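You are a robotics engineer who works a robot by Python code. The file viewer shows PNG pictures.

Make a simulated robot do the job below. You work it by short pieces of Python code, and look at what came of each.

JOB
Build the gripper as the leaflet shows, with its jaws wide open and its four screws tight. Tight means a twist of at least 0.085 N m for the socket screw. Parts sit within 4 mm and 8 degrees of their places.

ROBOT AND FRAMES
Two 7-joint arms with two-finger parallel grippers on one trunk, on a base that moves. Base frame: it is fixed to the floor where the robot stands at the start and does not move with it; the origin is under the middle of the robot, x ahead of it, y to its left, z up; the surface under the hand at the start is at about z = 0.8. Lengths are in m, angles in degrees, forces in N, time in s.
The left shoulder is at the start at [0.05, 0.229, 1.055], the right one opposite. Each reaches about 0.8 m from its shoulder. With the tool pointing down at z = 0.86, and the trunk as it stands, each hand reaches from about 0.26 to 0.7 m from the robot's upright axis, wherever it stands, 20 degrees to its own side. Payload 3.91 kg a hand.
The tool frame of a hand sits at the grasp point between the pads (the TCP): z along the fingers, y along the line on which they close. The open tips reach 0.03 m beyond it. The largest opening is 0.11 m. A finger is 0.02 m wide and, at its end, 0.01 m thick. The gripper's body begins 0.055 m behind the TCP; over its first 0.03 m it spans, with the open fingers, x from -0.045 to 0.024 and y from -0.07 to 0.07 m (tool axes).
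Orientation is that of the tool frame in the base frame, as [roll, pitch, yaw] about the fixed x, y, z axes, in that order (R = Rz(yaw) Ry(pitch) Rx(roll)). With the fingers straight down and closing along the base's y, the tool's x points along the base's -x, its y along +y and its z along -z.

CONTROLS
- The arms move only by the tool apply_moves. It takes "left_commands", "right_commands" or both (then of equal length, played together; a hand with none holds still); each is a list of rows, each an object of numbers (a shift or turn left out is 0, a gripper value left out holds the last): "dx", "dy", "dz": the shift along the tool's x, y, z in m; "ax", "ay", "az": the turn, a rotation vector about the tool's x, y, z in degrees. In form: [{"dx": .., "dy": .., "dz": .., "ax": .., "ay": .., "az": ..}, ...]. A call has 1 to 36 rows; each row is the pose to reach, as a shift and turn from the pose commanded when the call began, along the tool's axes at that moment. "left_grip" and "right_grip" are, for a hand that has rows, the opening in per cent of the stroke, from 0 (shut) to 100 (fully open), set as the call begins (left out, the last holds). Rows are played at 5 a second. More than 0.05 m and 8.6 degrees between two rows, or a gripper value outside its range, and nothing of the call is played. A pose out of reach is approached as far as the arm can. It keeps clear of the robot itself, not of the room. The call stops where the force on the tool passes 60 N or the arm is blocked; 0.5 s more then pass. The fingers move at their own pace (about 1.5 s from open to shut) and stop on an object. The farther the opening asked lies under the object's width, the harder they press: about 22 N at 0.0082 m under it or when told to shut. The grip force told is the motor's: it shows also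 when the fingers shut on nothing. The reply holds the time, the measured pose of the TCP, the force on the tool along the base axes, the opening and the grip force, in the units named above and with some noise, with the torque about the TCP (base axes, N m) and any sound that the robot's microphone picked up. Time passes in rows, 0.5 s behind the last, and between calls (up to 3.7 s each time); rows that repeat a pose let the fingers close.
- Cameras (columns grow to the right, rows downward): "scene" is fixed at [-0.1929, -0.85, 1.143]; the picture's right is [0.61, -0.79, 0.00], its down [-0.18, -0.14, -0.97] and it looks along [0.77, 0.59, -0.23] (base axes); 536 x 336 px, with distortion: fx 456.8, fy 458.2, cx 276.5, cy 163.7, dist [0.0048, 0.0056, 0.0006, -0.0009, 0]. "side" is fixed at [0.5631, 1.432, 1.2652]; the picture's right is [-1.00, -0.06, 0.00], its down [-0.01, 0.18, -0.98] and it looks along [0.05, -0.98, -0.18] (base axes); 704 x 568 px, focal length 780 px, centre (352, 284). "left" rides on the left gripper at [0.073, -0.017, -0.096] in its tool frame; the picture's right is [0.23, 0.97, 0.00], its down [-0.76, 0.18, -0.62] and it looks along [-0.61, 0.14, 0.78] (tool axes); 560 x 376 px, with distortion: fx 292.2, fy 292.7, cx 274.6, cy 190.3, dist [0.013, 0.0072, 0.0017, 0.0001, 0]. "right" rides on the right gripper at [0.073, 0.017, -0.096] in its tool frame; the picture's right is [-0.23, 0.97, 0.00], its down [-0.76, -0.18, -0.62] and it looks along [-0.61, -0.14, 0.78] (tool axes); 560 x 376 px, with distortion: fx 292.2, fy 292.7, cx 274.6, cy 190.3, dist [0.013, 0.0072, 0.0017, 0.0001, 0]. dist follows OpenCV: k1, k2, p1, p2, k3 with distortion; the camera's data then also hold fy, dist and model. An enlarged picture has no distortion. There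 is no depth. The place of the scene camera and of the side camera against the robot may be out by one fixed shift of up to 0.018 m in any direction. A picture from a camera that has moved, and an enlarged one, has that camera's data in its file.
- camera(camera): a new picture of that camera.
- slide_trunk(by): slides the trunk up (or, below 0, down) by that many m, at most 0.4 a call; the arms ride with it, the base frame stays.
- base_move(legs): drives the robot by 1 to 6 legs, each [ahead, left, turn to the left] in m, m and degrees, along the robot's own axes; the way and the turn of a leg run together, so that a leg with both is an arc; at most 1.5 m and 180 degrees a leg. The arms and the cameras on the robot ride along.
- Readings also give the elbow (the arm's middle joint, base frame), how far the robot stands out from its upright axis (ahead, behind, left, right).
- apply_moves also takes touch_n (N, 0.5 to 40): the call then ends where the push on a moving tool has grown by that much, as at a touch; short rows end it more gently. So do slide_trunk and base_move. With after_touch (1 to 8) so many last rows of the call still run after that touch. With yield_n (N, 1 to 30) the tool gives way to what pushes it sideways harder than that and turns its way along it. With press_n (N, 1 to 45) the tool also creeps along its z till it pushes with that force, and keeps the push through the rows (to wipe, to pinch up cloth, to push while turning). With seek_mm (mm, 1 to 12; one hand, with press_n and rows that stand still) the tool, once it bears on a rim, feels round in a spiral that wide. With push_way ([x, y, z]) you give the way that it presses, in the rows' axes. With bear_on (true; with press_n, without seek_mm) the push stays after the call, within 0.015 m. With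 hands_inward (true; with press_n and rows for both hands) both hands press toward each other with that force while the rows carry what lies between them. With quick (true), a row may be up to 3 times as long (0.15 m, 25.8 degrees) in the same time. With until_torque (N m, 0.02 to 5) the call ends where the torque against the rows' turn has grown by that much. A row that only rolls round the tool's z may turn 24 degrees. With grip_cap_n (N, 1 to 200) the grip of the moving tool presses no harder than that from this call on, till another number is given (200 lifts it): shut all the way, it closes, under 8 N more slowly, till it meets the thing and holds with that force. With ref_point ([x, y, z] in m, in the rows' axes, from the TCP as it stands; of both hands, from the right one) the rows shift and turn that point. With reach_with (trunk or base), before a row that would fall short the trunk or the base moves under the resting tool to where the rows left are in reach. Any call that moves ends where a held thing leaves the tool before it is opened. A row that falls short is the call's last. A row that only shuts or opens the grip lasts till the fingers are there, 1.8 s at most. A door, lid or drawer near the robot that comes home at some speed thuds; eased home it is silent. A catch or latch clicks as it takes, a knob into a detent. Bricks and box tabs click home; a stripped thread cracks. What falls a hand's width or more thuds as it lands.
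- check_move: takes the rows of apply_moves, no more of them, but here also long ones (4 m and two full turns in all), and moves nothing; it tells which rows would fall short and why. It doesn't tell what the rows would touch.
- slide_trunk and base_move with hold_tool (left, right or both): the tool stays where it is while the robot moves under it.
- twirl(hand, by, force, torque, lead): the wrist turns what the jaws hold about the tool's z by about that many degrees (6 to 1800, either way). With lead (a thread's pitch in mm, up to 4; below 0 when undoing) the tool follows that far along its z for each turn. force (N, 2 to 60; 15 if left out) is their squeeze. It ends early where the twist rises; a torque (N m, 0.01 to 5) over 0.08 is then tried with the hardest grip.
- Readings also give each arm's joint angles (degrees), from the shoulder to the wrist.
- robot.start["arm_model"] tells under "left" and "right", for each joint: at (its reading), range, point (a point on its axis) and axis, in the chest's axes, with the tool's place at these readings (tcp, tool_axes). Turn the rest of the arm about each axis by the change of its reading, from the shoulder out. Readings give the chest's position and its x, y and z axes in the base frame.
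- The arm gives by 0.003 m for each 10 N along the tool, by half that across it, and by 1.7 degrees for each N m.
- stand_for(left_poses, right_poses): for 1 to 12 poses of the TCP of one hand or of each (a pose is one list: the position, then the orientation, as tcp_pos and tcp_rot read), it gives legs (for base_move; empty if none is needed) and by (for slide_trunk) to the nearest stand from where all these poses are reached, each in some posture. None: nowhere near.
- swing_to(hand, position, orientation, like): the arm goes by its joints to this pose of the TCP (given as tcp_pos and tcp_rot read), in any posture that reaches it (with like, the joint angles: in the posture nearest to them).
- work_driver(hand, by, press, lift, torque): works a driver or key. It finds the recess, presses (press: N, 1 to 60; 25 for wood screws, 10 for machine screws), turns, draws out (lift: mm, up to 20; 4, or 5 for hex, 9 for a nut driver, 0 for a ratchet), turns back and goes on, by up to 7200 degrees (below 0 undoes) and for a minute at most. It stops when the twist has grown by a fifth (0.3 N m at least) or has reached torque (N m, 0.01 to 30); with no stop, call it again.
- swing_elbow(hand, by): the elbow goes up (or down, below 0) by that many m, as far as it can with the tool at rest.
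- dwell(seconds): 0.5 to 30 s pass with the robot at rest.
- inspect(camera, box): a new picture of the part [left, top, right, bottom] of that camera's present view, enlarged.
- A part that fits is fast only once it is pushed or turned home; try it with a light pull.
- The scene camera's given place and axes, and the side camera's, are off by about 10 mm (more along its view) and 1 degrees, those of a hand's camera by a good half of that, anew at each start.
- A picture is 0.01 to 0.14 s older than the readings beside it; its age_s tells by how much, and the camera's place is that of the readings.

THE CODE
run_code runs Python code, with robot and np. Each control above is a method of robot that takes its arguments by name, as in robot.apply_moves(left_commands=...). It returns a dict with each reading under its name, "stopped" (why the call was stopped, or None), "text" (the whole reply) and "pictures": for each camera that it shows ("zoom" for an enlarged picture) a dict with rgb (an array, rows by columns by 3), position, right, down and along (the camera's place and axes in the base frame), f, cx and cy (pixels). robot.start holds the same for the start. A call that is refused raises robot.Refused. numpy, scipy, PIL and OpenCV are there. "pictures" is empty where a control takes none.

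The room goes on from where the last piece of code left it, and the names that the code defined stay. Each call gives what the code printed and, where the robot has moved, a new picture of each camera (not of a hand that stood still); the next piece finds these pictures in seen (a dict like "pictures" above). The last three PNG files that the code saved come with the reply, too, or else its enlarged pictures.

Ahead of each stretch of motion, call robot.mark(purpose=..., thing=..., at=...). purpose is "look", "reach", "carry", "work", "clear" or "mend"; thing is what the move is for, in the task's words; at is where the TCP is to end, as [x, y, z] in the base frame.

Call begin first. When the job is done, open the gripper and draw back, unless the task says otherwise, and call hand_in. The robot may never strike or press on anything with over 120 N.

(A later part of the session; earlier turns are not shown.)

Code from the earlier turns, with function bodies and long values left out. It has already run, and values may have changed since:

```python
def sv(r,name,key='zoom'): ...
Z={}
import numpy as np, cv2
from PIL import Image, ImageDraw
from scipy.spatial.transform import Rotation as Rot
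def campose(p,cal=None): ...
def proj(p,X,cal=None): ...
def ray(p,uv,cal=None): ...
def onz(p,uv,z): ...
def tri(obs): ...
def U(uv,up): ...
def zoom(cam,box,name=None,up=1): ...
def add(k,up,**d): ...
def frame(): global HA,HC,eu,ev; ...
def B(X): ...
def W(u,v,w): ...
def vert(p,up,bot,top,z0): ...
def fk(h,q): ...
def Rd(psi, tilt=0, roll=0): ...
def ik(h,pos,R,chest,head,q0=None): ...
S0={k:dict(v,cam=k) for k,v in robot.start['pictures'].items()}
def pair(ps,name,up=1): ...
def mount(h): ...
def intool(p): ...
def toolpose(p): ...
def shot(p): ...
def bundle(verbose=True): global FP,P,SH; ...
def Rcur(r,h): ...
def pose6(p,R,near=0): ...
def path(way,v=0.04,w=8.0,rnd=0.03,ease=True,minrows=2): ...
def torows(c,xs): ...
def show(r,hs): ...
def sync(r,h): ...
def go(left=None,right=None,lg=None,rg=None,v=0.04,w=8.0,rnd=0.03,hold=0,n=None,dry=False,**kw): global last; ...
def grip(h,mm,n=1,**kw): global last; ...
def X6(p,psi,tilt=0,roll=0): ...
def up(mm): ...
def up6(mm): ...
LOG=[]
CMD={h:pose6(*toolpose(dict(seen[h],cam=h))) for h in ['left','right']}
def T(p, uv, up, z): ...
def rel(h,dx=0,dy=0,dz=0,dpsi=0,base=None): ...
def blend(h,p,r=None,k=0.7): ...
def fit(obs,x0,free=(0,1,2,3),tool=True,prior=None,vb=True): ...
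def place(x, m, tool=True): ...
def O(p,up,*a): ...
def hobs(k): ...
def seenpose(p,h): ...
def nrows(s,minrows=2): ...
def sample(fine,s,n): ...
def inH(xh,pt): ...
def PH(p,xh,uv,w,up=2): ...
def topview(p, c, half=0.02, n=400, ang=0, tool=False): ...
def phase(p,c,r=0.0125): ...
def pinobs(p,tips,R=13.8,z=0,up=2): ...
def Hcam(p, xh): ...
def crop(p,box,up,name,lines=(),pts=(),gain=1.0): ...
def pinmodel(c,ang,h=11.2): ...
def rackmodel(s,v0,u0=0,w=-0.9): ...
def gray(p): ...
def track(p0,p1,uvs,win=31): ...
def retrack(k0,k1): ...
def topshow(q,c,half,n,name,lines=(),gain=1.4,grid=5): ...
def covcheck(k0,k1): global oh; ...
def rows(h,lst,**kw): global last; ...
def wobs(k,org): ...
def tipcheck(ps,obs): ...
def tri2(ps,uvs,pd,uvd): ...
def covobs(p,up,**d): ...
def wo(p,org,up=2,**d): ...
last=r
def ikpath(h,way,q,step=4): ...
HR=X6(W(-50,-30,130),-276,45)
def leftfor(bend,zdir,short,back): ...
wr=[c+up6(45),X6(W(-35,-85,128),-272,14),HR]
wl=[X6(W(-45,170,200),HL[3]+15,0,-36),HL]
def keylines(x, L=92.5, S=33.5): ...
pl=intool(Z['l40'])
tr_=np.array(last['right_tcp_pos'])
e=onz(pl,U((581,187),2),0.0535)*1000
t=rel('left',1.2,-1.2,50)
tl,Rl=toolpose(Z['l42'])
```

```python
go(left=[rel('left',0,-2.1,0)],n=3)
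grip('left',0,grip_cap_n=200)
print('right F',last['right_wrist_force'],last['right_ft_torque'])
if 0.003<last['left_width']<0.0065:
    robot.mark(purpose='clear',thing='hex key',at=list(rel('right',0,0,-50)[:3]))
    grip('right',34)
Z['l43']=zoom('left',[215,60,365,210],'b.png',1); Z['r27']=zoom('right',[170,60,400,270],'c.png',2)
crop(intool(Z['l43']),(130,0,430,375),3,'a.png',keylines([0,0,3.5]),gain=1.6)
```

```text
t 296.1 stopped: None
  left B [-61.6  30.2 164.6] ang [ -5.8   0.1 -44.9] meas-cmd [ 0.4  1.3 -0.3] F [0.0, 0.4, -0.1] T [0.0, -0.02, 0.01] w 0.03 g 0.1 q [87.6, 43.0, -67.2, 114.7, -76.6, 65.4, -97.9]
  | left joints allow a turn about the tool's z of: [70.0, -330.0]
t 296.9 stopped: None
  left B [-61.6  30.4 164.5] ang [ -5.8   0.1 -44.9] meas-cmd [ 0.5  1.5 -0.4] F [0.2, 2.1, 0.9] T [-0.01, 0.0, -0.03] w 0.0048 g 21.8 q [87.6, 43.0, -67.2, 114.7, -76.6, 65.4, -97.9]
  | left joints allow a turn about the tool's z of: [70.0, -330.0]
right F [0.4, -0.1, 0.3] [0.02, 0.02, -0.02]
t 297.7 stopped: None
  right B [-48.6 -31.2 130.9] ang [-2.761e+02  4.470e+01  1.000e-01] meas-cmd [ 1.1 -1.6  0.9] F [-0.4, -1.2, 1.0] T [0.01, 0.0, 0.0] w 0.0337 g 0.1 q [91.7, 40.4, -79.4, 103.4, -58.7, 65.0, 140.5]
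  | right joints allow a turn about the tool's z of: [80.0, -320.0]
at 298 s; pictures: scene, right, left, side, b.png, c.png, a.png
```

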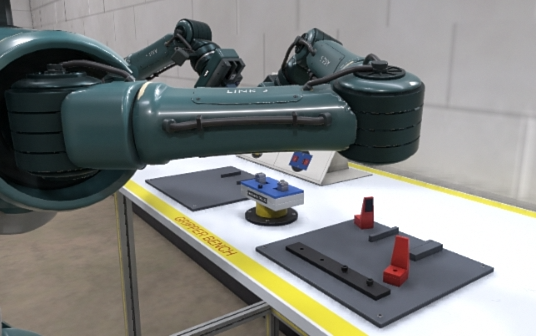

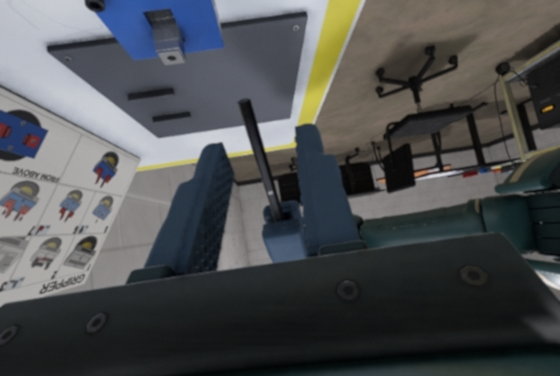

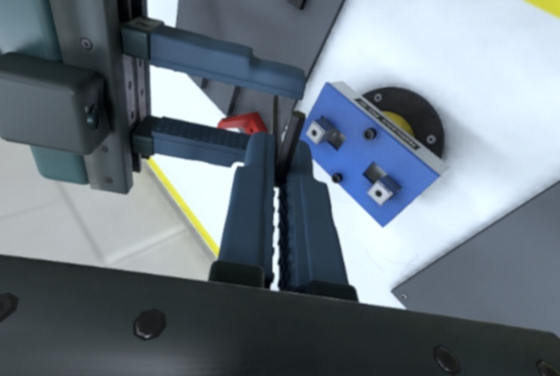

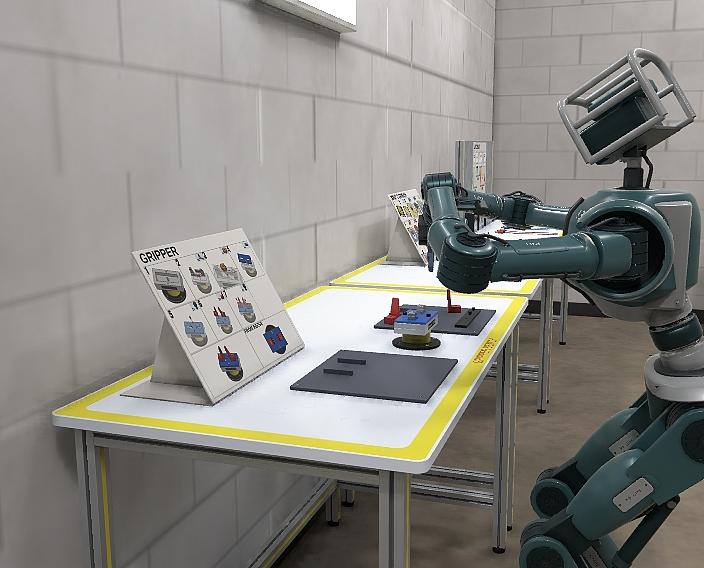

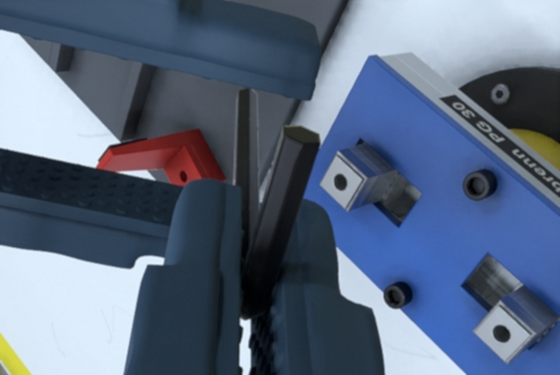

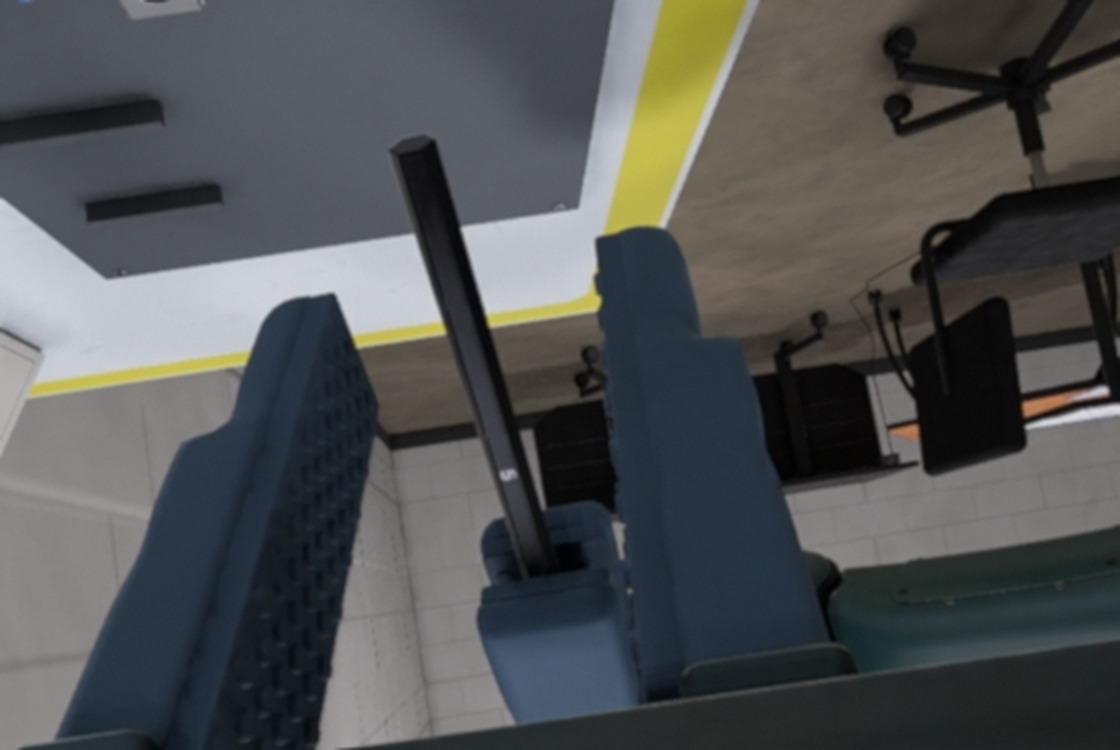

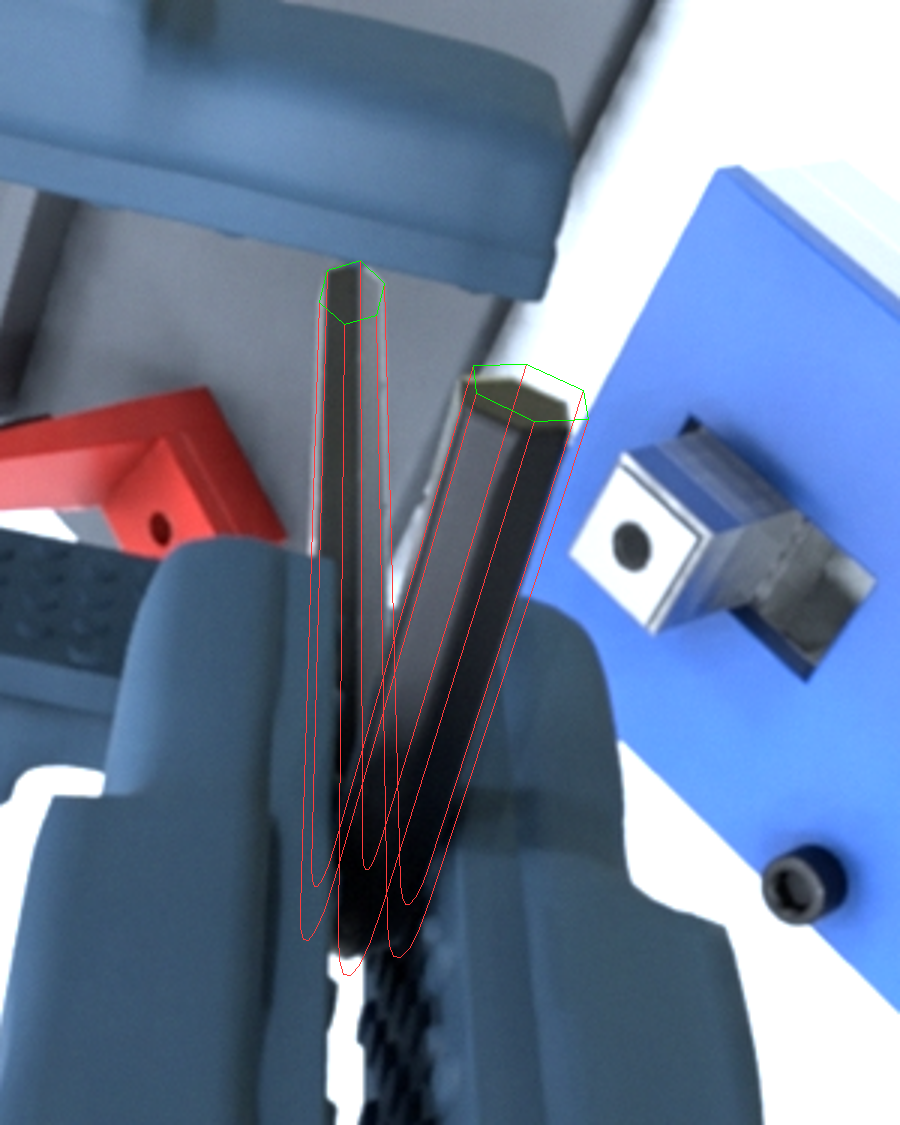

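```python
def go2(left,right,dl=0,dr=0,lg=None,rg=None,vl=0.03,vr=0.035,rnd=0.025,dry=False):
    global last
    X={}
    for h,w_,d,v in(('left',left,dl,vl),('right',right,dr,vr)):
        f,s=path([CMD[h]]+list(w_),v,8.0,rnd); X[h]=(f,s,d)
    n=max(nrows(s)+d for f,s,d in X.values()); a={}
    for h,(f,s,d) in X.items():
        X[h]=np.r_[np.repeat(CMD[h][None],d,0),sample(f,s,n-d)]; a[h+'_commands']=torows(CMD[h],X[h])
    if dry: print(n,'rows',robot.check_move(**a)['text']); return
    if lg is not None: a['left_grip']=lg/1.1
    if rg is not None: a['right_grip']=rg/1.1
    r=robot.apply_moves(**a); last=r; LOG.append(r['text'])
    for h in X: CMD[h]=X[h][-1].copy()
    show(r,X)
    if r['stopped']:
        for h in X: sync(r,h)
    return r
HANDOVER=(CMD['left'].copy(),CMD['right'].copy())
KT=np.array([-0.2,0,96.0])
aJ2=0.6; tj=X6(P['j2']+up(25+29+30),aJ2-180)
wr=[rel('right',0,0,-55),X6(W(-35,-250,120),-215,5),tj+up6(20),tj]
tl=X6(W(-27.4,0,11+8+96),64); wl=[X6(W(-35,5,140),55,0,-3),tl+up6(10),tl]
go2(wl,wr,dl=6,rg=48,dry=True)
robot.mark(purpose='carry',thing='hex key',at=list(tl[:3]))
go2(wl,wr,dl=6,rg=48)
Z['s27']=zoom('scene',[232,155,292,193],'a.png',2); Z['d20']=zoom('side',[395,288,445,328],'b.png',1.4); Z['l44']=zoom('left',[215,40,345,130],'c.png',2)
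print('seen-cmd',((seenpose(Z['l44'],'left')-CMD['left'])[:3]*1000).round(1))
```

```text
21 rows every row is in reach
t 302.4 stopped: None
  left B [-26.1   0.7 113.1] ang [64.3 -0.1 -0.1] meas-cmd [ 1.5  0.3 -1.9] F [-0.1, 0.3, 0.0] T [0.02, 0.0, -0.01] w 0.0048 g 22.1 q [102.8, 13.9, -87.1, 87.1, -78.0, 96.3, -26.1]
  right B [ -21.9 -337.8   45.7] ang [-1.793e+02  1.000e-01  1.000e-01] meas-cmd [ 0.2  0.5 -1.9] F [-0.3, -0.4, -0.1] T [0.01, 0.0, -0.01] w 0.0479 g 0.1 q [91.9, 64.8, -85.4, 102.0, -87.8, 96.3, 21.3]
  | left joints allow a turn about the tool's z of: [140.0, -230.0] / right joints allow a turn about the tool's z of: [150.0, -190.0]
seen-cmd [ 2.  -1.  -2.1]
at 302 s; pictures: scene, right, left, side, a.png, b.png, c.png
```

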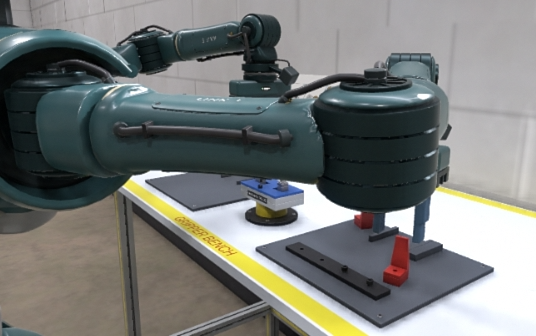

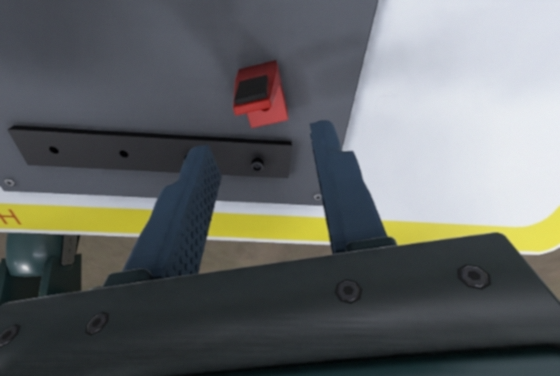

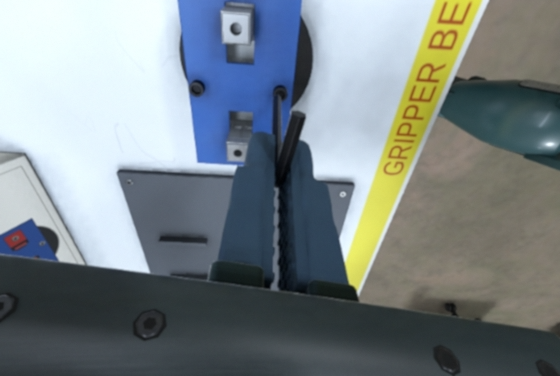

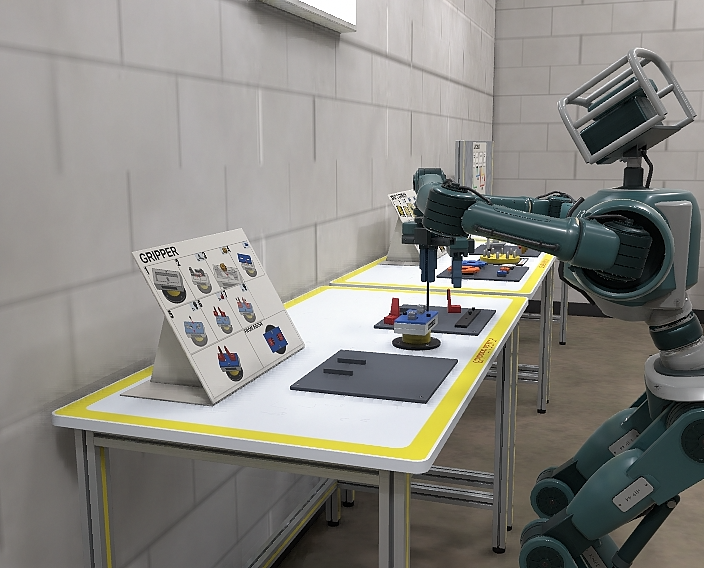

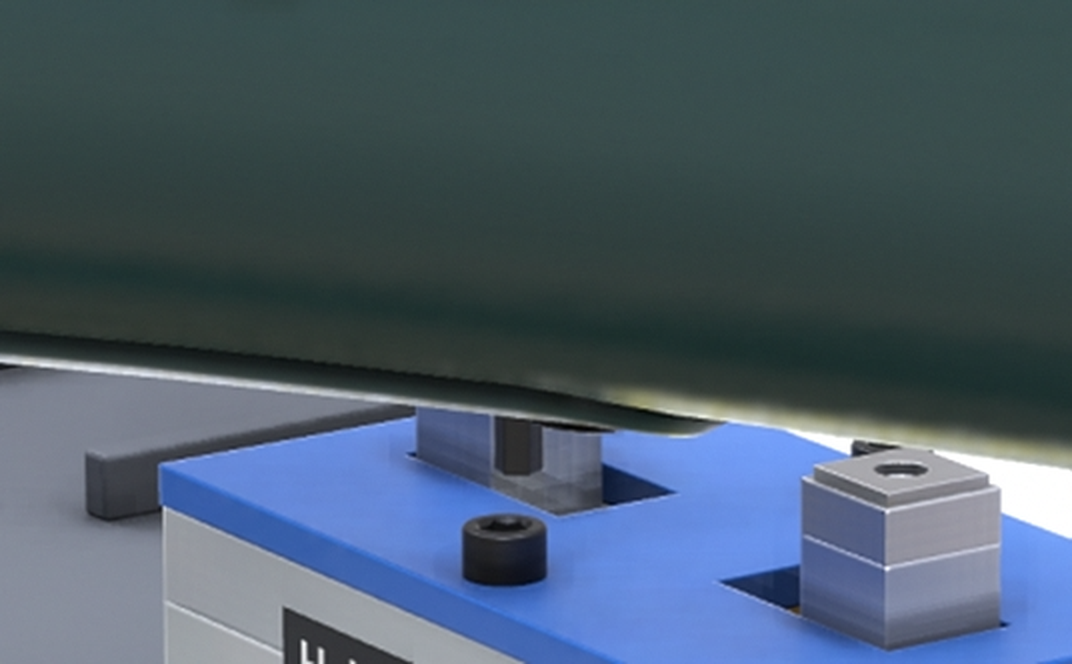

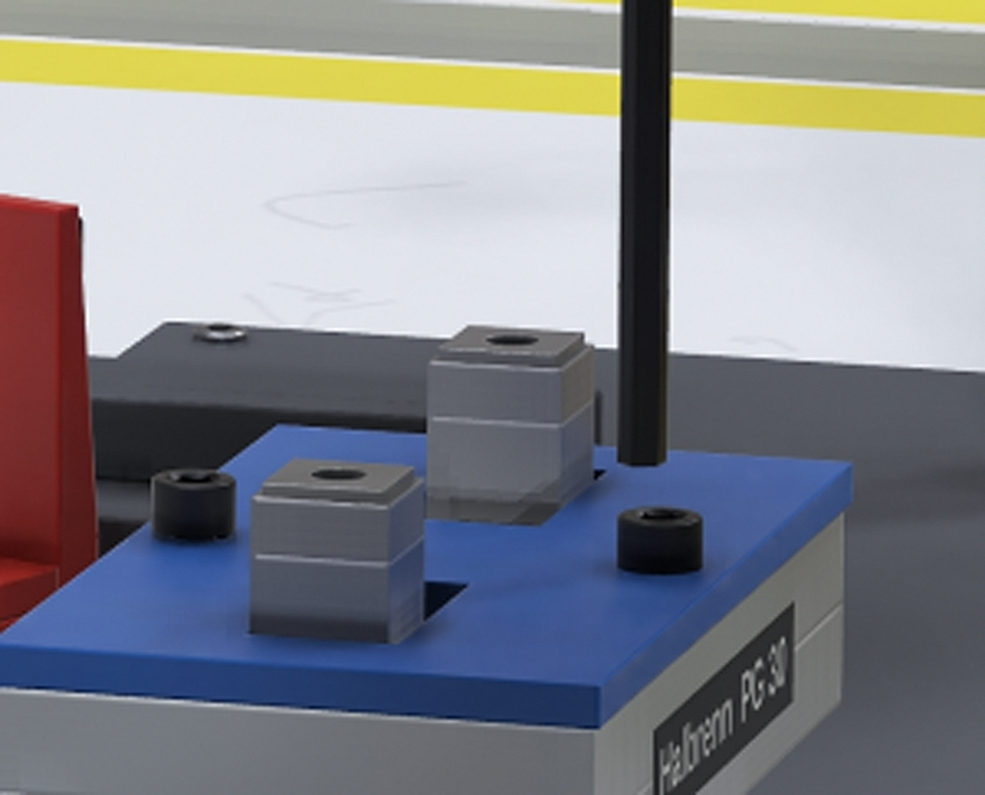

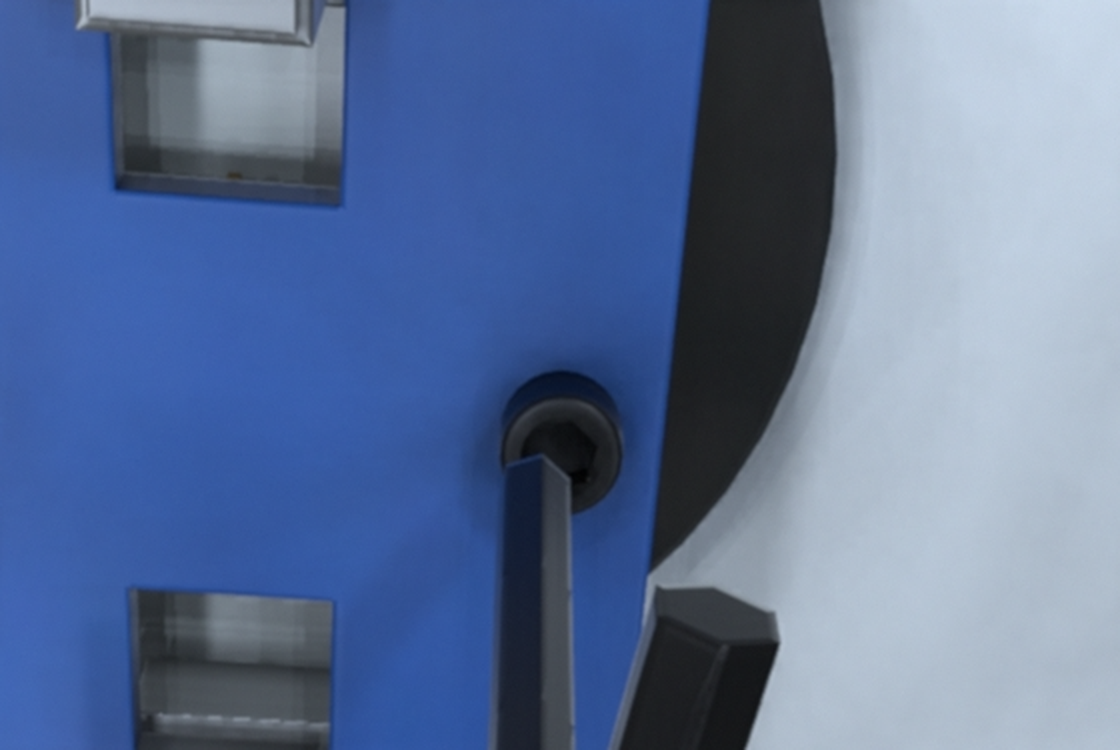

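```python
a=tri2(Z['s27'],(518,470),Z['d20'],(642,462)); b=tri2(Z['s27'],(504,524),Z['d20'],(660,516)); print(B(a),B(b),B(a)-B(b))
print('hand: head in tool',T(Z['l44'],(562,454),2,(96+B(a)[2]-B(b)[2])/1000)*1000,'tip',T(Z['l44'],(538,485),2,0.096)*1000)
d=(b-a); d[2]=0; unsettled=(seenpose(Z['l44'],'left')[:3]+np.array(last['left_tcp_pos']))/2-CMD['left'][:3]; unsettled[2]=0
print(d*1000,unsettled*1000)
```

```text
[-25.5   0.3  16.9] [-27.6   0.1  10.8] [2.1 0.2 6.1]
hand: head in tool [  1.05105574   2.05547073 102.1       ] tip [ 0.5428471   0.23804288 96.        ]
[-2.05125063  0.44624749  0.        ] [ 1.73639909 -0.31655362  0.        ]
at 302 s; pictures: none, as the robot has not moved
```

```python
t=CMD['left'].copy(); t[:3]+=d*0.4-up(1.5)
go(left=[t],n=2)
robot.mark(purpose='work',thing='first screw',at=list(W(-27.4,0,104)))
r=robot.work_driver(hand='left',by=240,press=10,lift=5,torque=0.16); last=r; LOG.append(r['text']); show(r,['left'])
Z['s28']=zoom('scene',[232,155,292,193],'a.png',1); Z['d21']=zoom('side',[395,288,445,328],'b.png',1); Z['l45']=zoom('left',[215,40,345,130],'c.png',2)
```

```text
t 303.2 stopped: None
  left B [-25.8   0.2 114. ] ang [64.2 -0.1 -0.1] meas-cmd [ 2.4 -0.5  0.5] F [0.3, 1.0, 0.4] T [0.0, -0.02, -0.02] w 0.0048 g 21.8 q [102.7, 14.0, -87.2, 87.3, -78.0, 96.2, -26.0]
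  | left joints allow a turn about the tool's z of: [140.0, -230.0]
t 365.8 stopped: the bit has found no recess
  left B [-23.1   0.7 107.3] ang [104.   -0.5   0.3] meas-cmd [ 5.2 -0.7 -6.2] F [-0.5, -0.2, -0.2] T [0.02, -0.04, 0.0] w 0.0048 g 21.8 q [101.2, 14.2, -86.2, 87.1, -79.2, 96.4, 13.4]
  | turned: 0.0 / stopped: the bit has found no recess
at 366 s; pictures: scene, left, side, a.png, b.png, c.png
```

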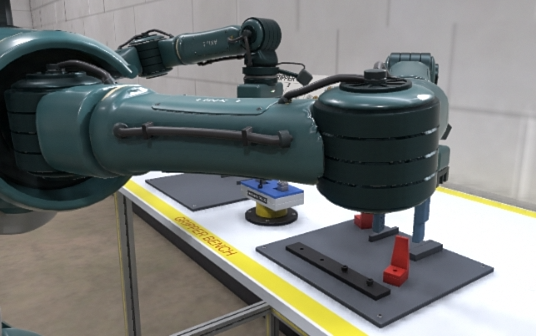

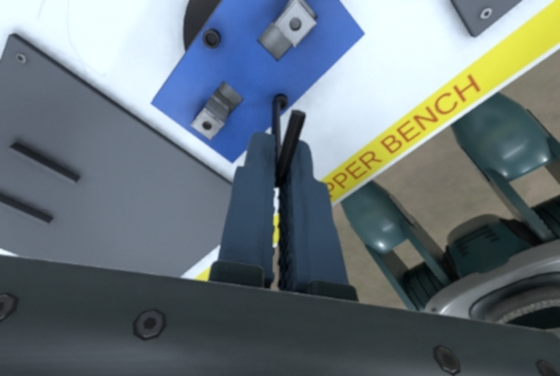

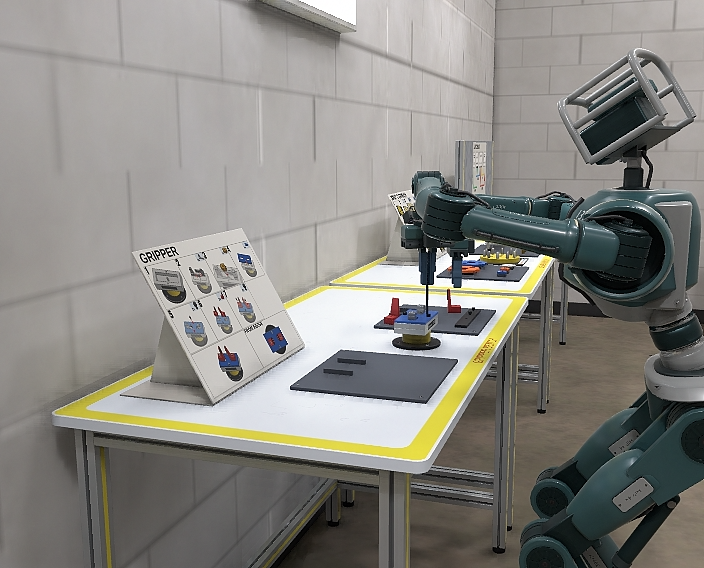

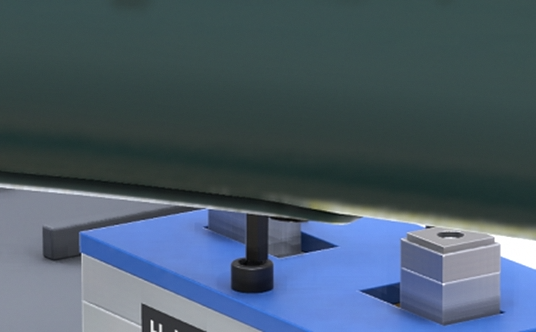

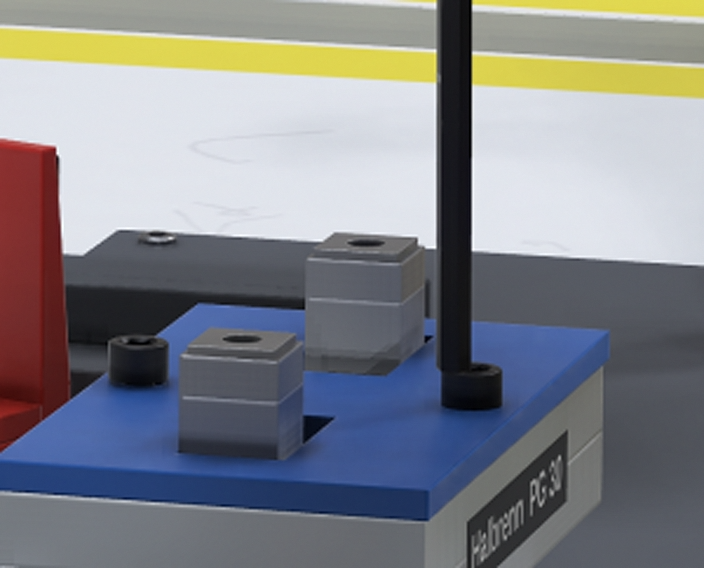

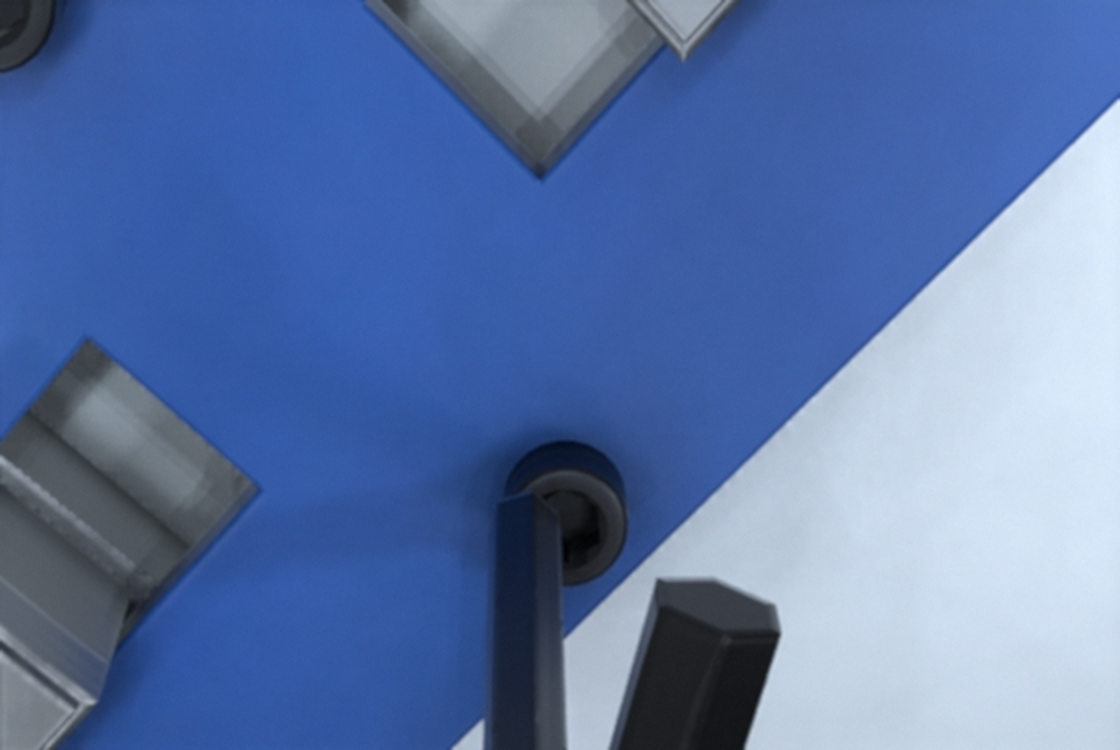

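```python
Z['s29']=zoom('scene',[245,172,275,191],'a.png',2); Z['d22']=zoom('side',[415,300,440,320],'b.png',1.4); Z['l46']=zoom('left',[255,80,305,114])
ims=[]
for k,uv in (('l44',(562,454)),('l45',(571,527))):
    p=Z[k]; c=onz(p,U(uv,2),HC[2]+0.0108)
    im=topview(p,c,0.007,420,HA).astype(float); im=np.clip((im/ np.percentile(im[110:310,110:310],99))**0.7*255,0,255).astype(np.uint8); ims.append(im)
p=Z['l46']; c=onz(Z['l45'],U((571,527),2),HC[2]+0.0108); im=topview(p,c,0.007,420,HA).astype(float); ims.append(np.clip((im/ np.percentile(im[110:310,110:310],99))**0.7*255,0,255).astype(np.uint8))
Image.fromarray(np.concatenate(ims,1)).save('c.png')
```

```text
at 366 s; pictures: a.png, b.png, c.png
```

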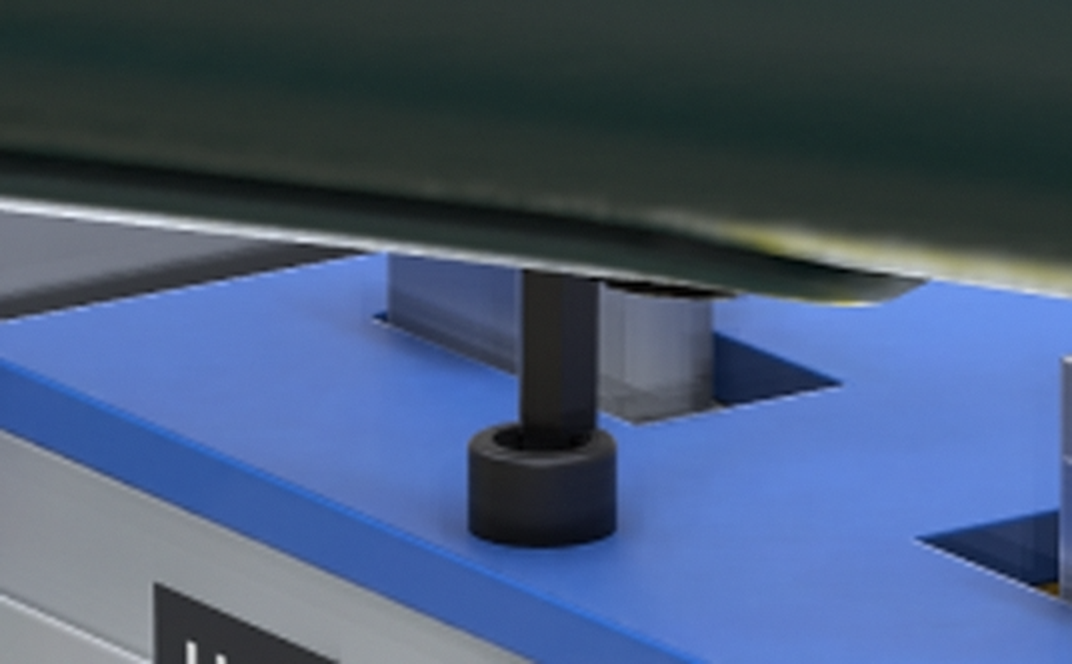

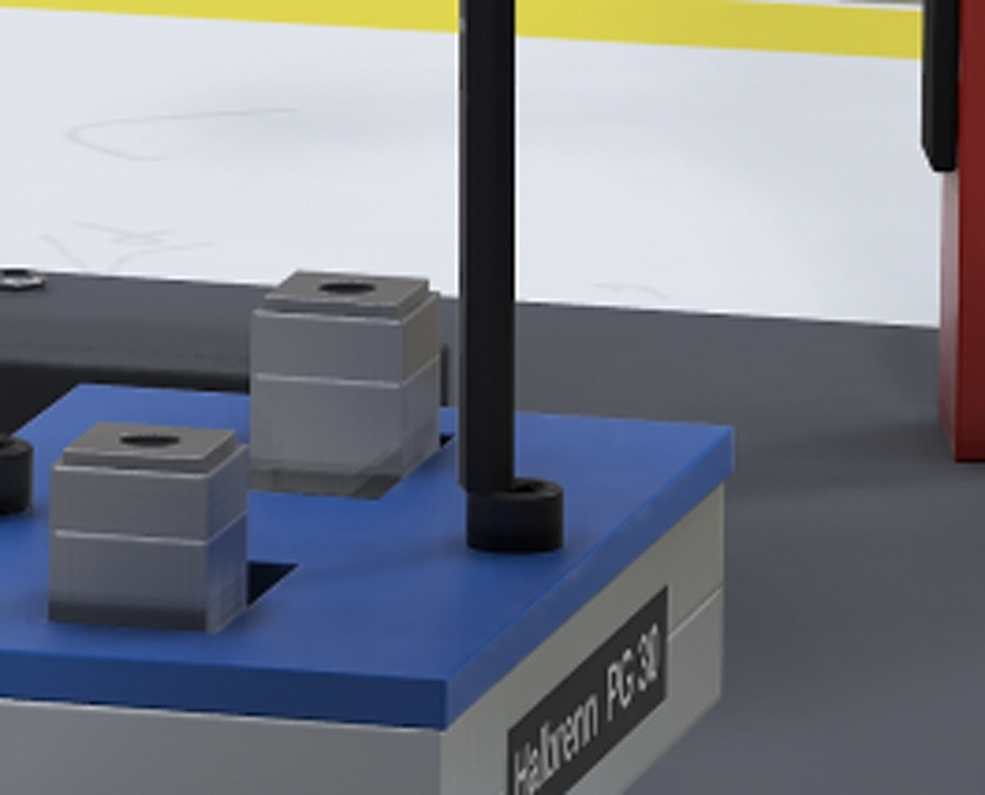

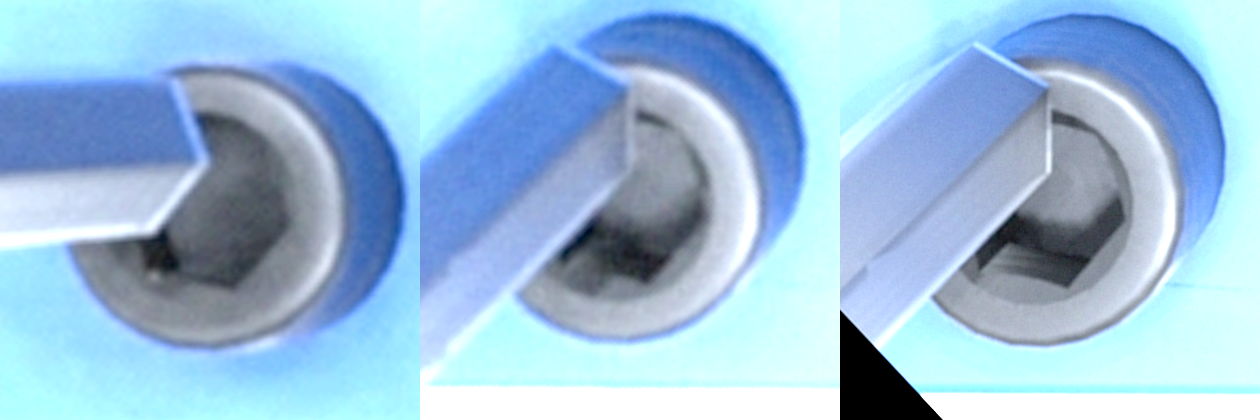

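```python
p=Z['l46']; ctop=onz(Z['l45'],U((571,527),2),HC[2]+0.0108)
def frompx(c,px,n=420,half=7): return c+((n-1)/2-px[1])*half/(n/2)/1000*eu+((n-1)/2-px[0])*half/(n/2)/1000*ev
tipw=frompx(ctop,(136,130)); tippx=proj(p,tipw)
KT=onz(intool(p),tippx,0.096)*1000; print('tip in tool',KT,B(tipw),B(frompx(ctop,(195,205))))
CMD['left']=pose6(np.array(last['left_tcp_pos']),Rcur(last,'left'),104); blend('left',p,None,0.5)
def abouttip(c,dworld,psi=None,tilt=None,roll=None):
    t=c.copy(); tip=c[:3]+Rd(*c[3:])@KT/1000+dworld
    for i,a in ((3,psi),(4,tilt),(5,roll)):
        if a is not None: t[i]=a
    t[:3]=tip-Rd(*t[3:])@KT/1000; return t
def uvw(u,v,w=0): return (u*eu+v*ev)/1000+up(w)
c=CMD['left']
robot.mark(purpose='mend',thing='first screw',at=list(W(-27.4,0,107)))
go(left=[abouttip(c,uvw(0,0,1.2),c[3]+3),abouttip(c,uvw(-2.5,-1.97,1.2),c[3]+21.5,0,0)],rnd=0.001,w=6)
def keylook(tag,c,box=[255,78,305,112],sbox=None,dbox=None):
    p=zoom('left',box); Z[tag]=p
    im=topview(p,c,0.007,420,HA).astype(float); im=np.clip((im/np.percentile(im[110:310,110:310],99))**0.7*255,0,255).astype(np.uint8)
    ims=[im]
    for cam in ('scene','side'):
        u,v=proj(S0[cam],c); q=zoom(cam,[u-15,v-10,u+15,v+10]); Z[tag+cam]=q; u,v=proj(q,c); s=q['f']/np.linalg.norm(c-q['position'])/1000; k=20/s
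        M=np.array([[k,0,170-k*u],[0,k,260-k*v]]); a=cv2.warpAffine(q['rgb'],M,(340,420),flags=cv2.INTER_CUBIC); ims.append(np.clip((a/255.)**0.6*255,0,255).astype(np.uint8))
    Image.fromarray(np.concatenate(ims,1)).save('a.png')
SC1=W(-27.6,0.1,10.8)
keylook('k1',SC1)
```

```text
tip in tool [-2.91386927e+00  4.09272351e-03  9.60000000e+01] [-25.9   2.8  10.8] [-28.4   0.8  10.8]
t 367.7 stopped: None
  left B [-23.6  -1.9 107.5] ang [1.258e+02 1.000e-01 1.000e-01] meas-cmd [ 1.5 -1.  -1.1] F [-0.6, 0.4, 0.0] T [0.02, -0.02, 0.01] w 0.0048 g 22.2 q [102.2, 13.4, -87.4, 86.4, -78.3, 96.1, 35.0]
  | left joints allow a turn about the tool's z of: [200.0, -140.0]
at 368 s; pictures: scene, left, side, a.png
```

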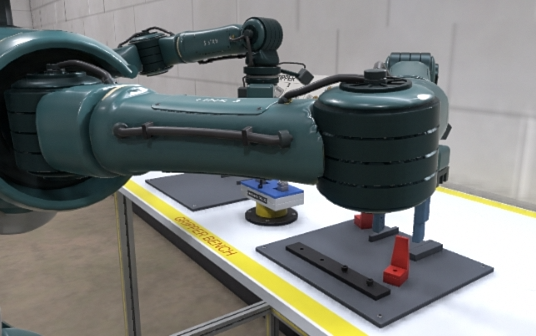

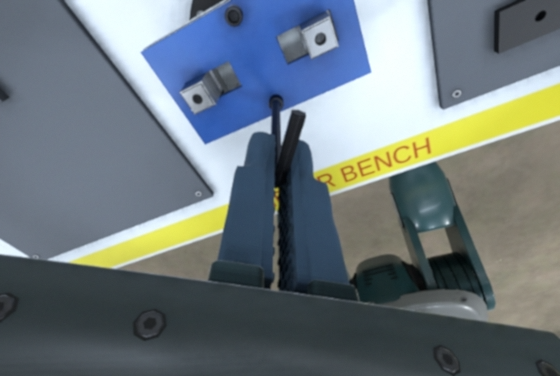

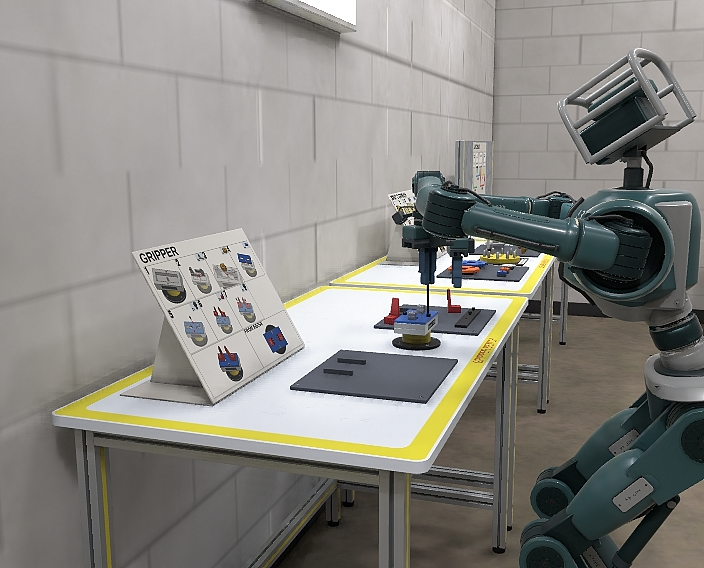

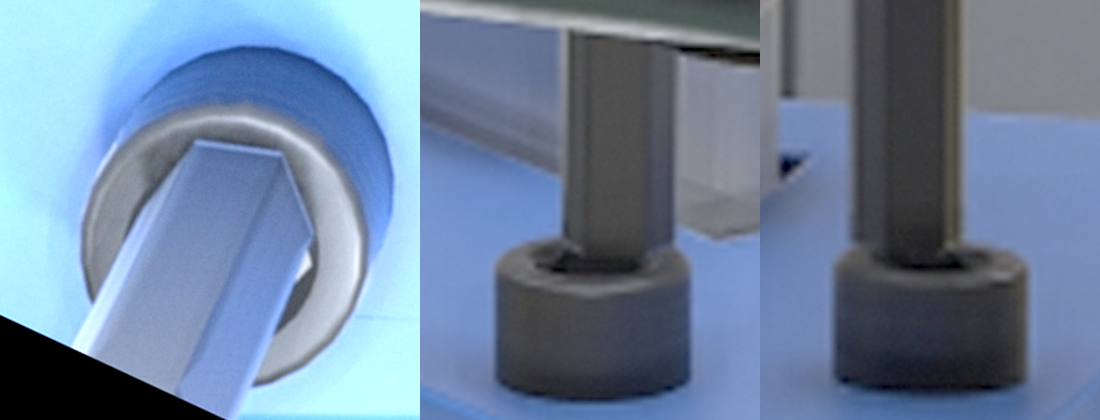

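```python
def wrows(h,X,**kw):
    global last
    r=robot.apply_moves(**{h+'_commands':torows(CMD[h],X)},**kw); last=r; LOG.append(r['text']); CMD[h]=np.array(X[-1]).copy(); show(r,[h])
    if r['stopped']: sync(r,h)
    elif 'press_n' in kw: CMD[h][2]=r[h+'_tcp_pos'][2]
    return r
c=CMD['left']
r=wrows('left',[abouttip(c,uvw(-1.7*f,0.25*f)) for f in (0.25,0.45,0.6,0.72,0.84,0.93,1,1)],press_n=2.5)
keylook('k2',SC1)
```

```text
t 369.6 stopped: None
  left B [-25.6  -1.6 104.3] ang [ 1.258e+02 -0.000e+00  1.000e-01] meas-cmd [ 1.2 -0.9 -4.3] F [-0.4, 0.4, 3.5] T [0.09, 0.02, 0.02] w 0.0048 g 22.1 q [101.8, 13.7, -87.6, 87.1, -78.7, 95.7, 35.3]
  | left joints allow a turn about the tool's z of: [200.0, -140.0]
at 370 s; pictures: scene, left, side, a.png
```

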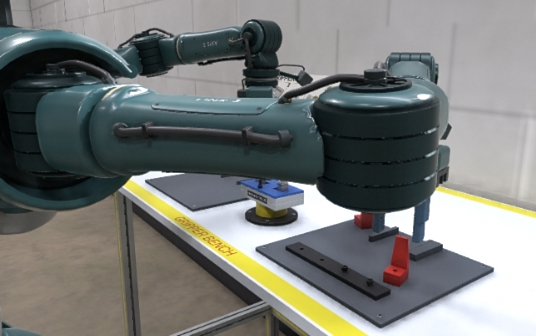

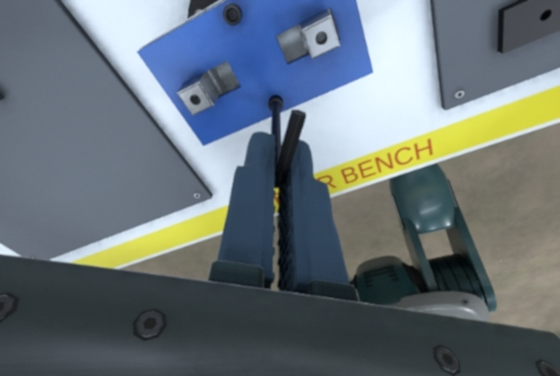

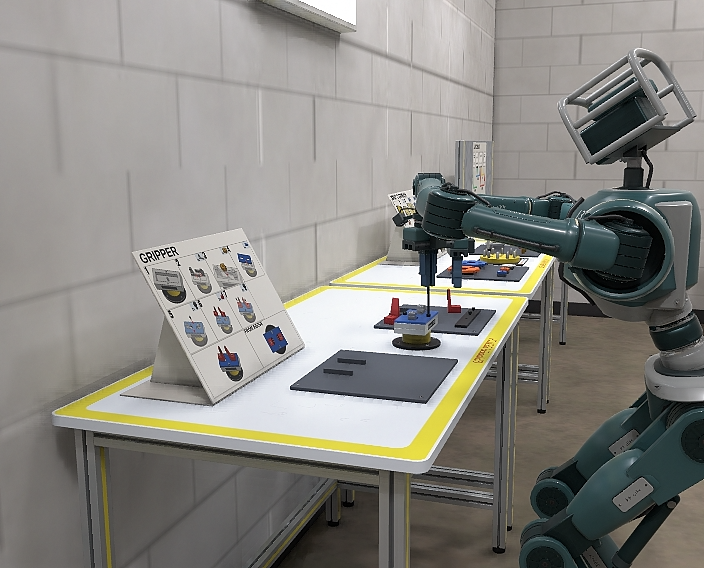

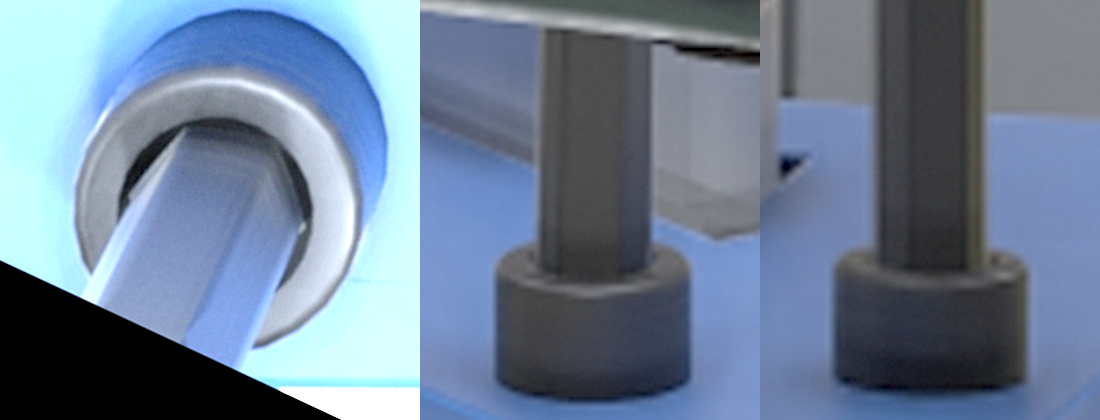

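```python
c=CMD['left'].copy(); tip=c[:3]+Rd(*c[3:])@KT/1000
def around(tip,psi,kx):
    t=np.r_[0,0,0,psi,0,0].astype(float); t[:3]=tip-Rd(psi)@np.array([kx,0,0.096*1000])/1000; return t
X=[around(tip,c[3]-a,KT[0]*max(0,1-(i+1)/4)) for i,a in enumerate([1,3,6]+list(range(10,121,5)))]
robot.mark(purpose='work',thing='first screw',at=list(X[-1][:3]))
r=wrows('left',X,press_n=5,until_torque=0.15)
keylook('k3',SC1,[250,78,305,115])
Z['l47']=zoom('left',[215,40,345,130],'b.png',1)
```

```text
t 374.6 stopped: stopped in row 12 (left hand): the torque grew by the amount asked; the commanded pose is now the measured one
  left B [-2.770e+01  1.000e-01  1.036e+02] ang [81.2 -0.1  0.1] meas-cmd [ 1.4 -1.  -0.7] F [0.5, 0.2, -0.1] T [0.0, 0.0, 0.01] w 0.0048 g 22.1 q [99.9, 14.0, -85.0, 87.9, -80.5, 97.5, -8.3]
  | left joints allow a turn about the tool's z of: [160.0, -180.0] / stopped in row 12 (left hand): the torque grew by the amount asked; the commanded pose is now the measured one
at 375 s; pictures: scene, left, side, a.png, b.png
```

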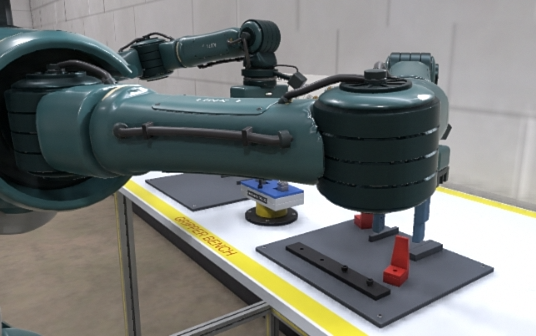

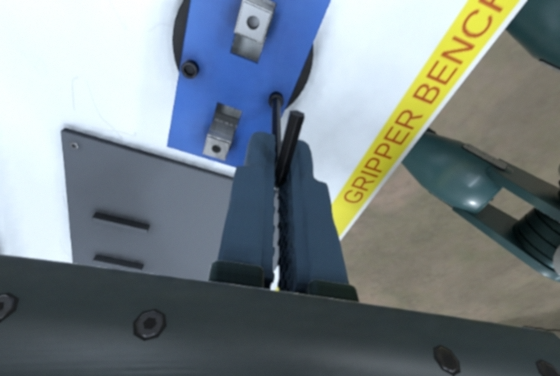

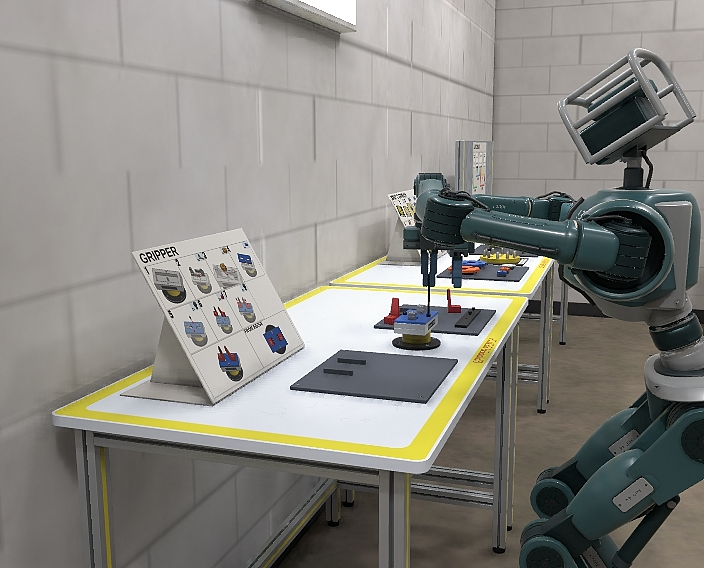

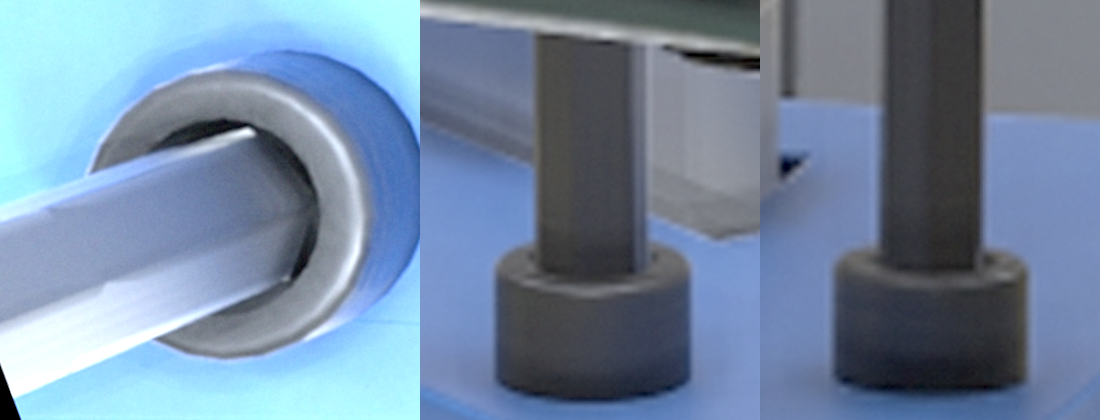

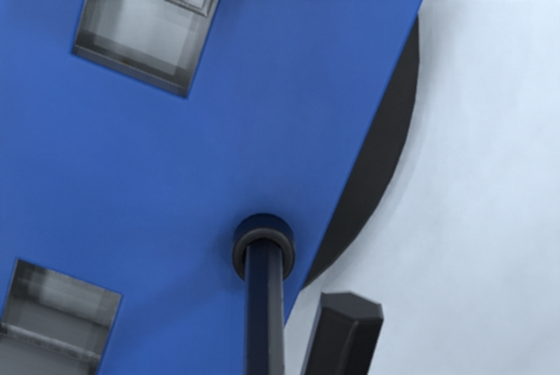

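```python
c=CMD['left'].copy(); X=[]
for a in (2,4,6,8,8,8,8):
    t=c.copy(); t[3]-=a; X.append(t)
r=wrows('left',X); print([l for l in r['text'].split('\n') if 'left' in l and ('force' in l or 'torque' in l)])
keylook('k4',SC1,[250,78,305,115])
Z['l48']=zoom('left',[215,40,345,130],'b.png',1)
```

```text
t 376.0 stopped: None
  left B [-27.6   0.3 103.6] ang [73.2 -0.2  0.2] meas-cmd [0.1 0.1 0. ] F [-0.5, 0.5, -0.1] T [-0.01, 0.07, 0.08] w 0.0048 g 21.7 q [99.5, 14.0, -84.6, 87.9, -80.8, 97.9, -16.4]
  | left joints allow a turn about the tool's z of: [150.0, -190.0]
['left_wrist_force: [-0.5, 0.5, -0.1]', 'left_mean force: [0.11, -0.04, -0.46]', 'left_ft_torque: [-0.01, 0.07, 0.08]', 'left_gripper_force: 21.7']
at 376 s; pictures: scene, left, side, a.png, b.png
```

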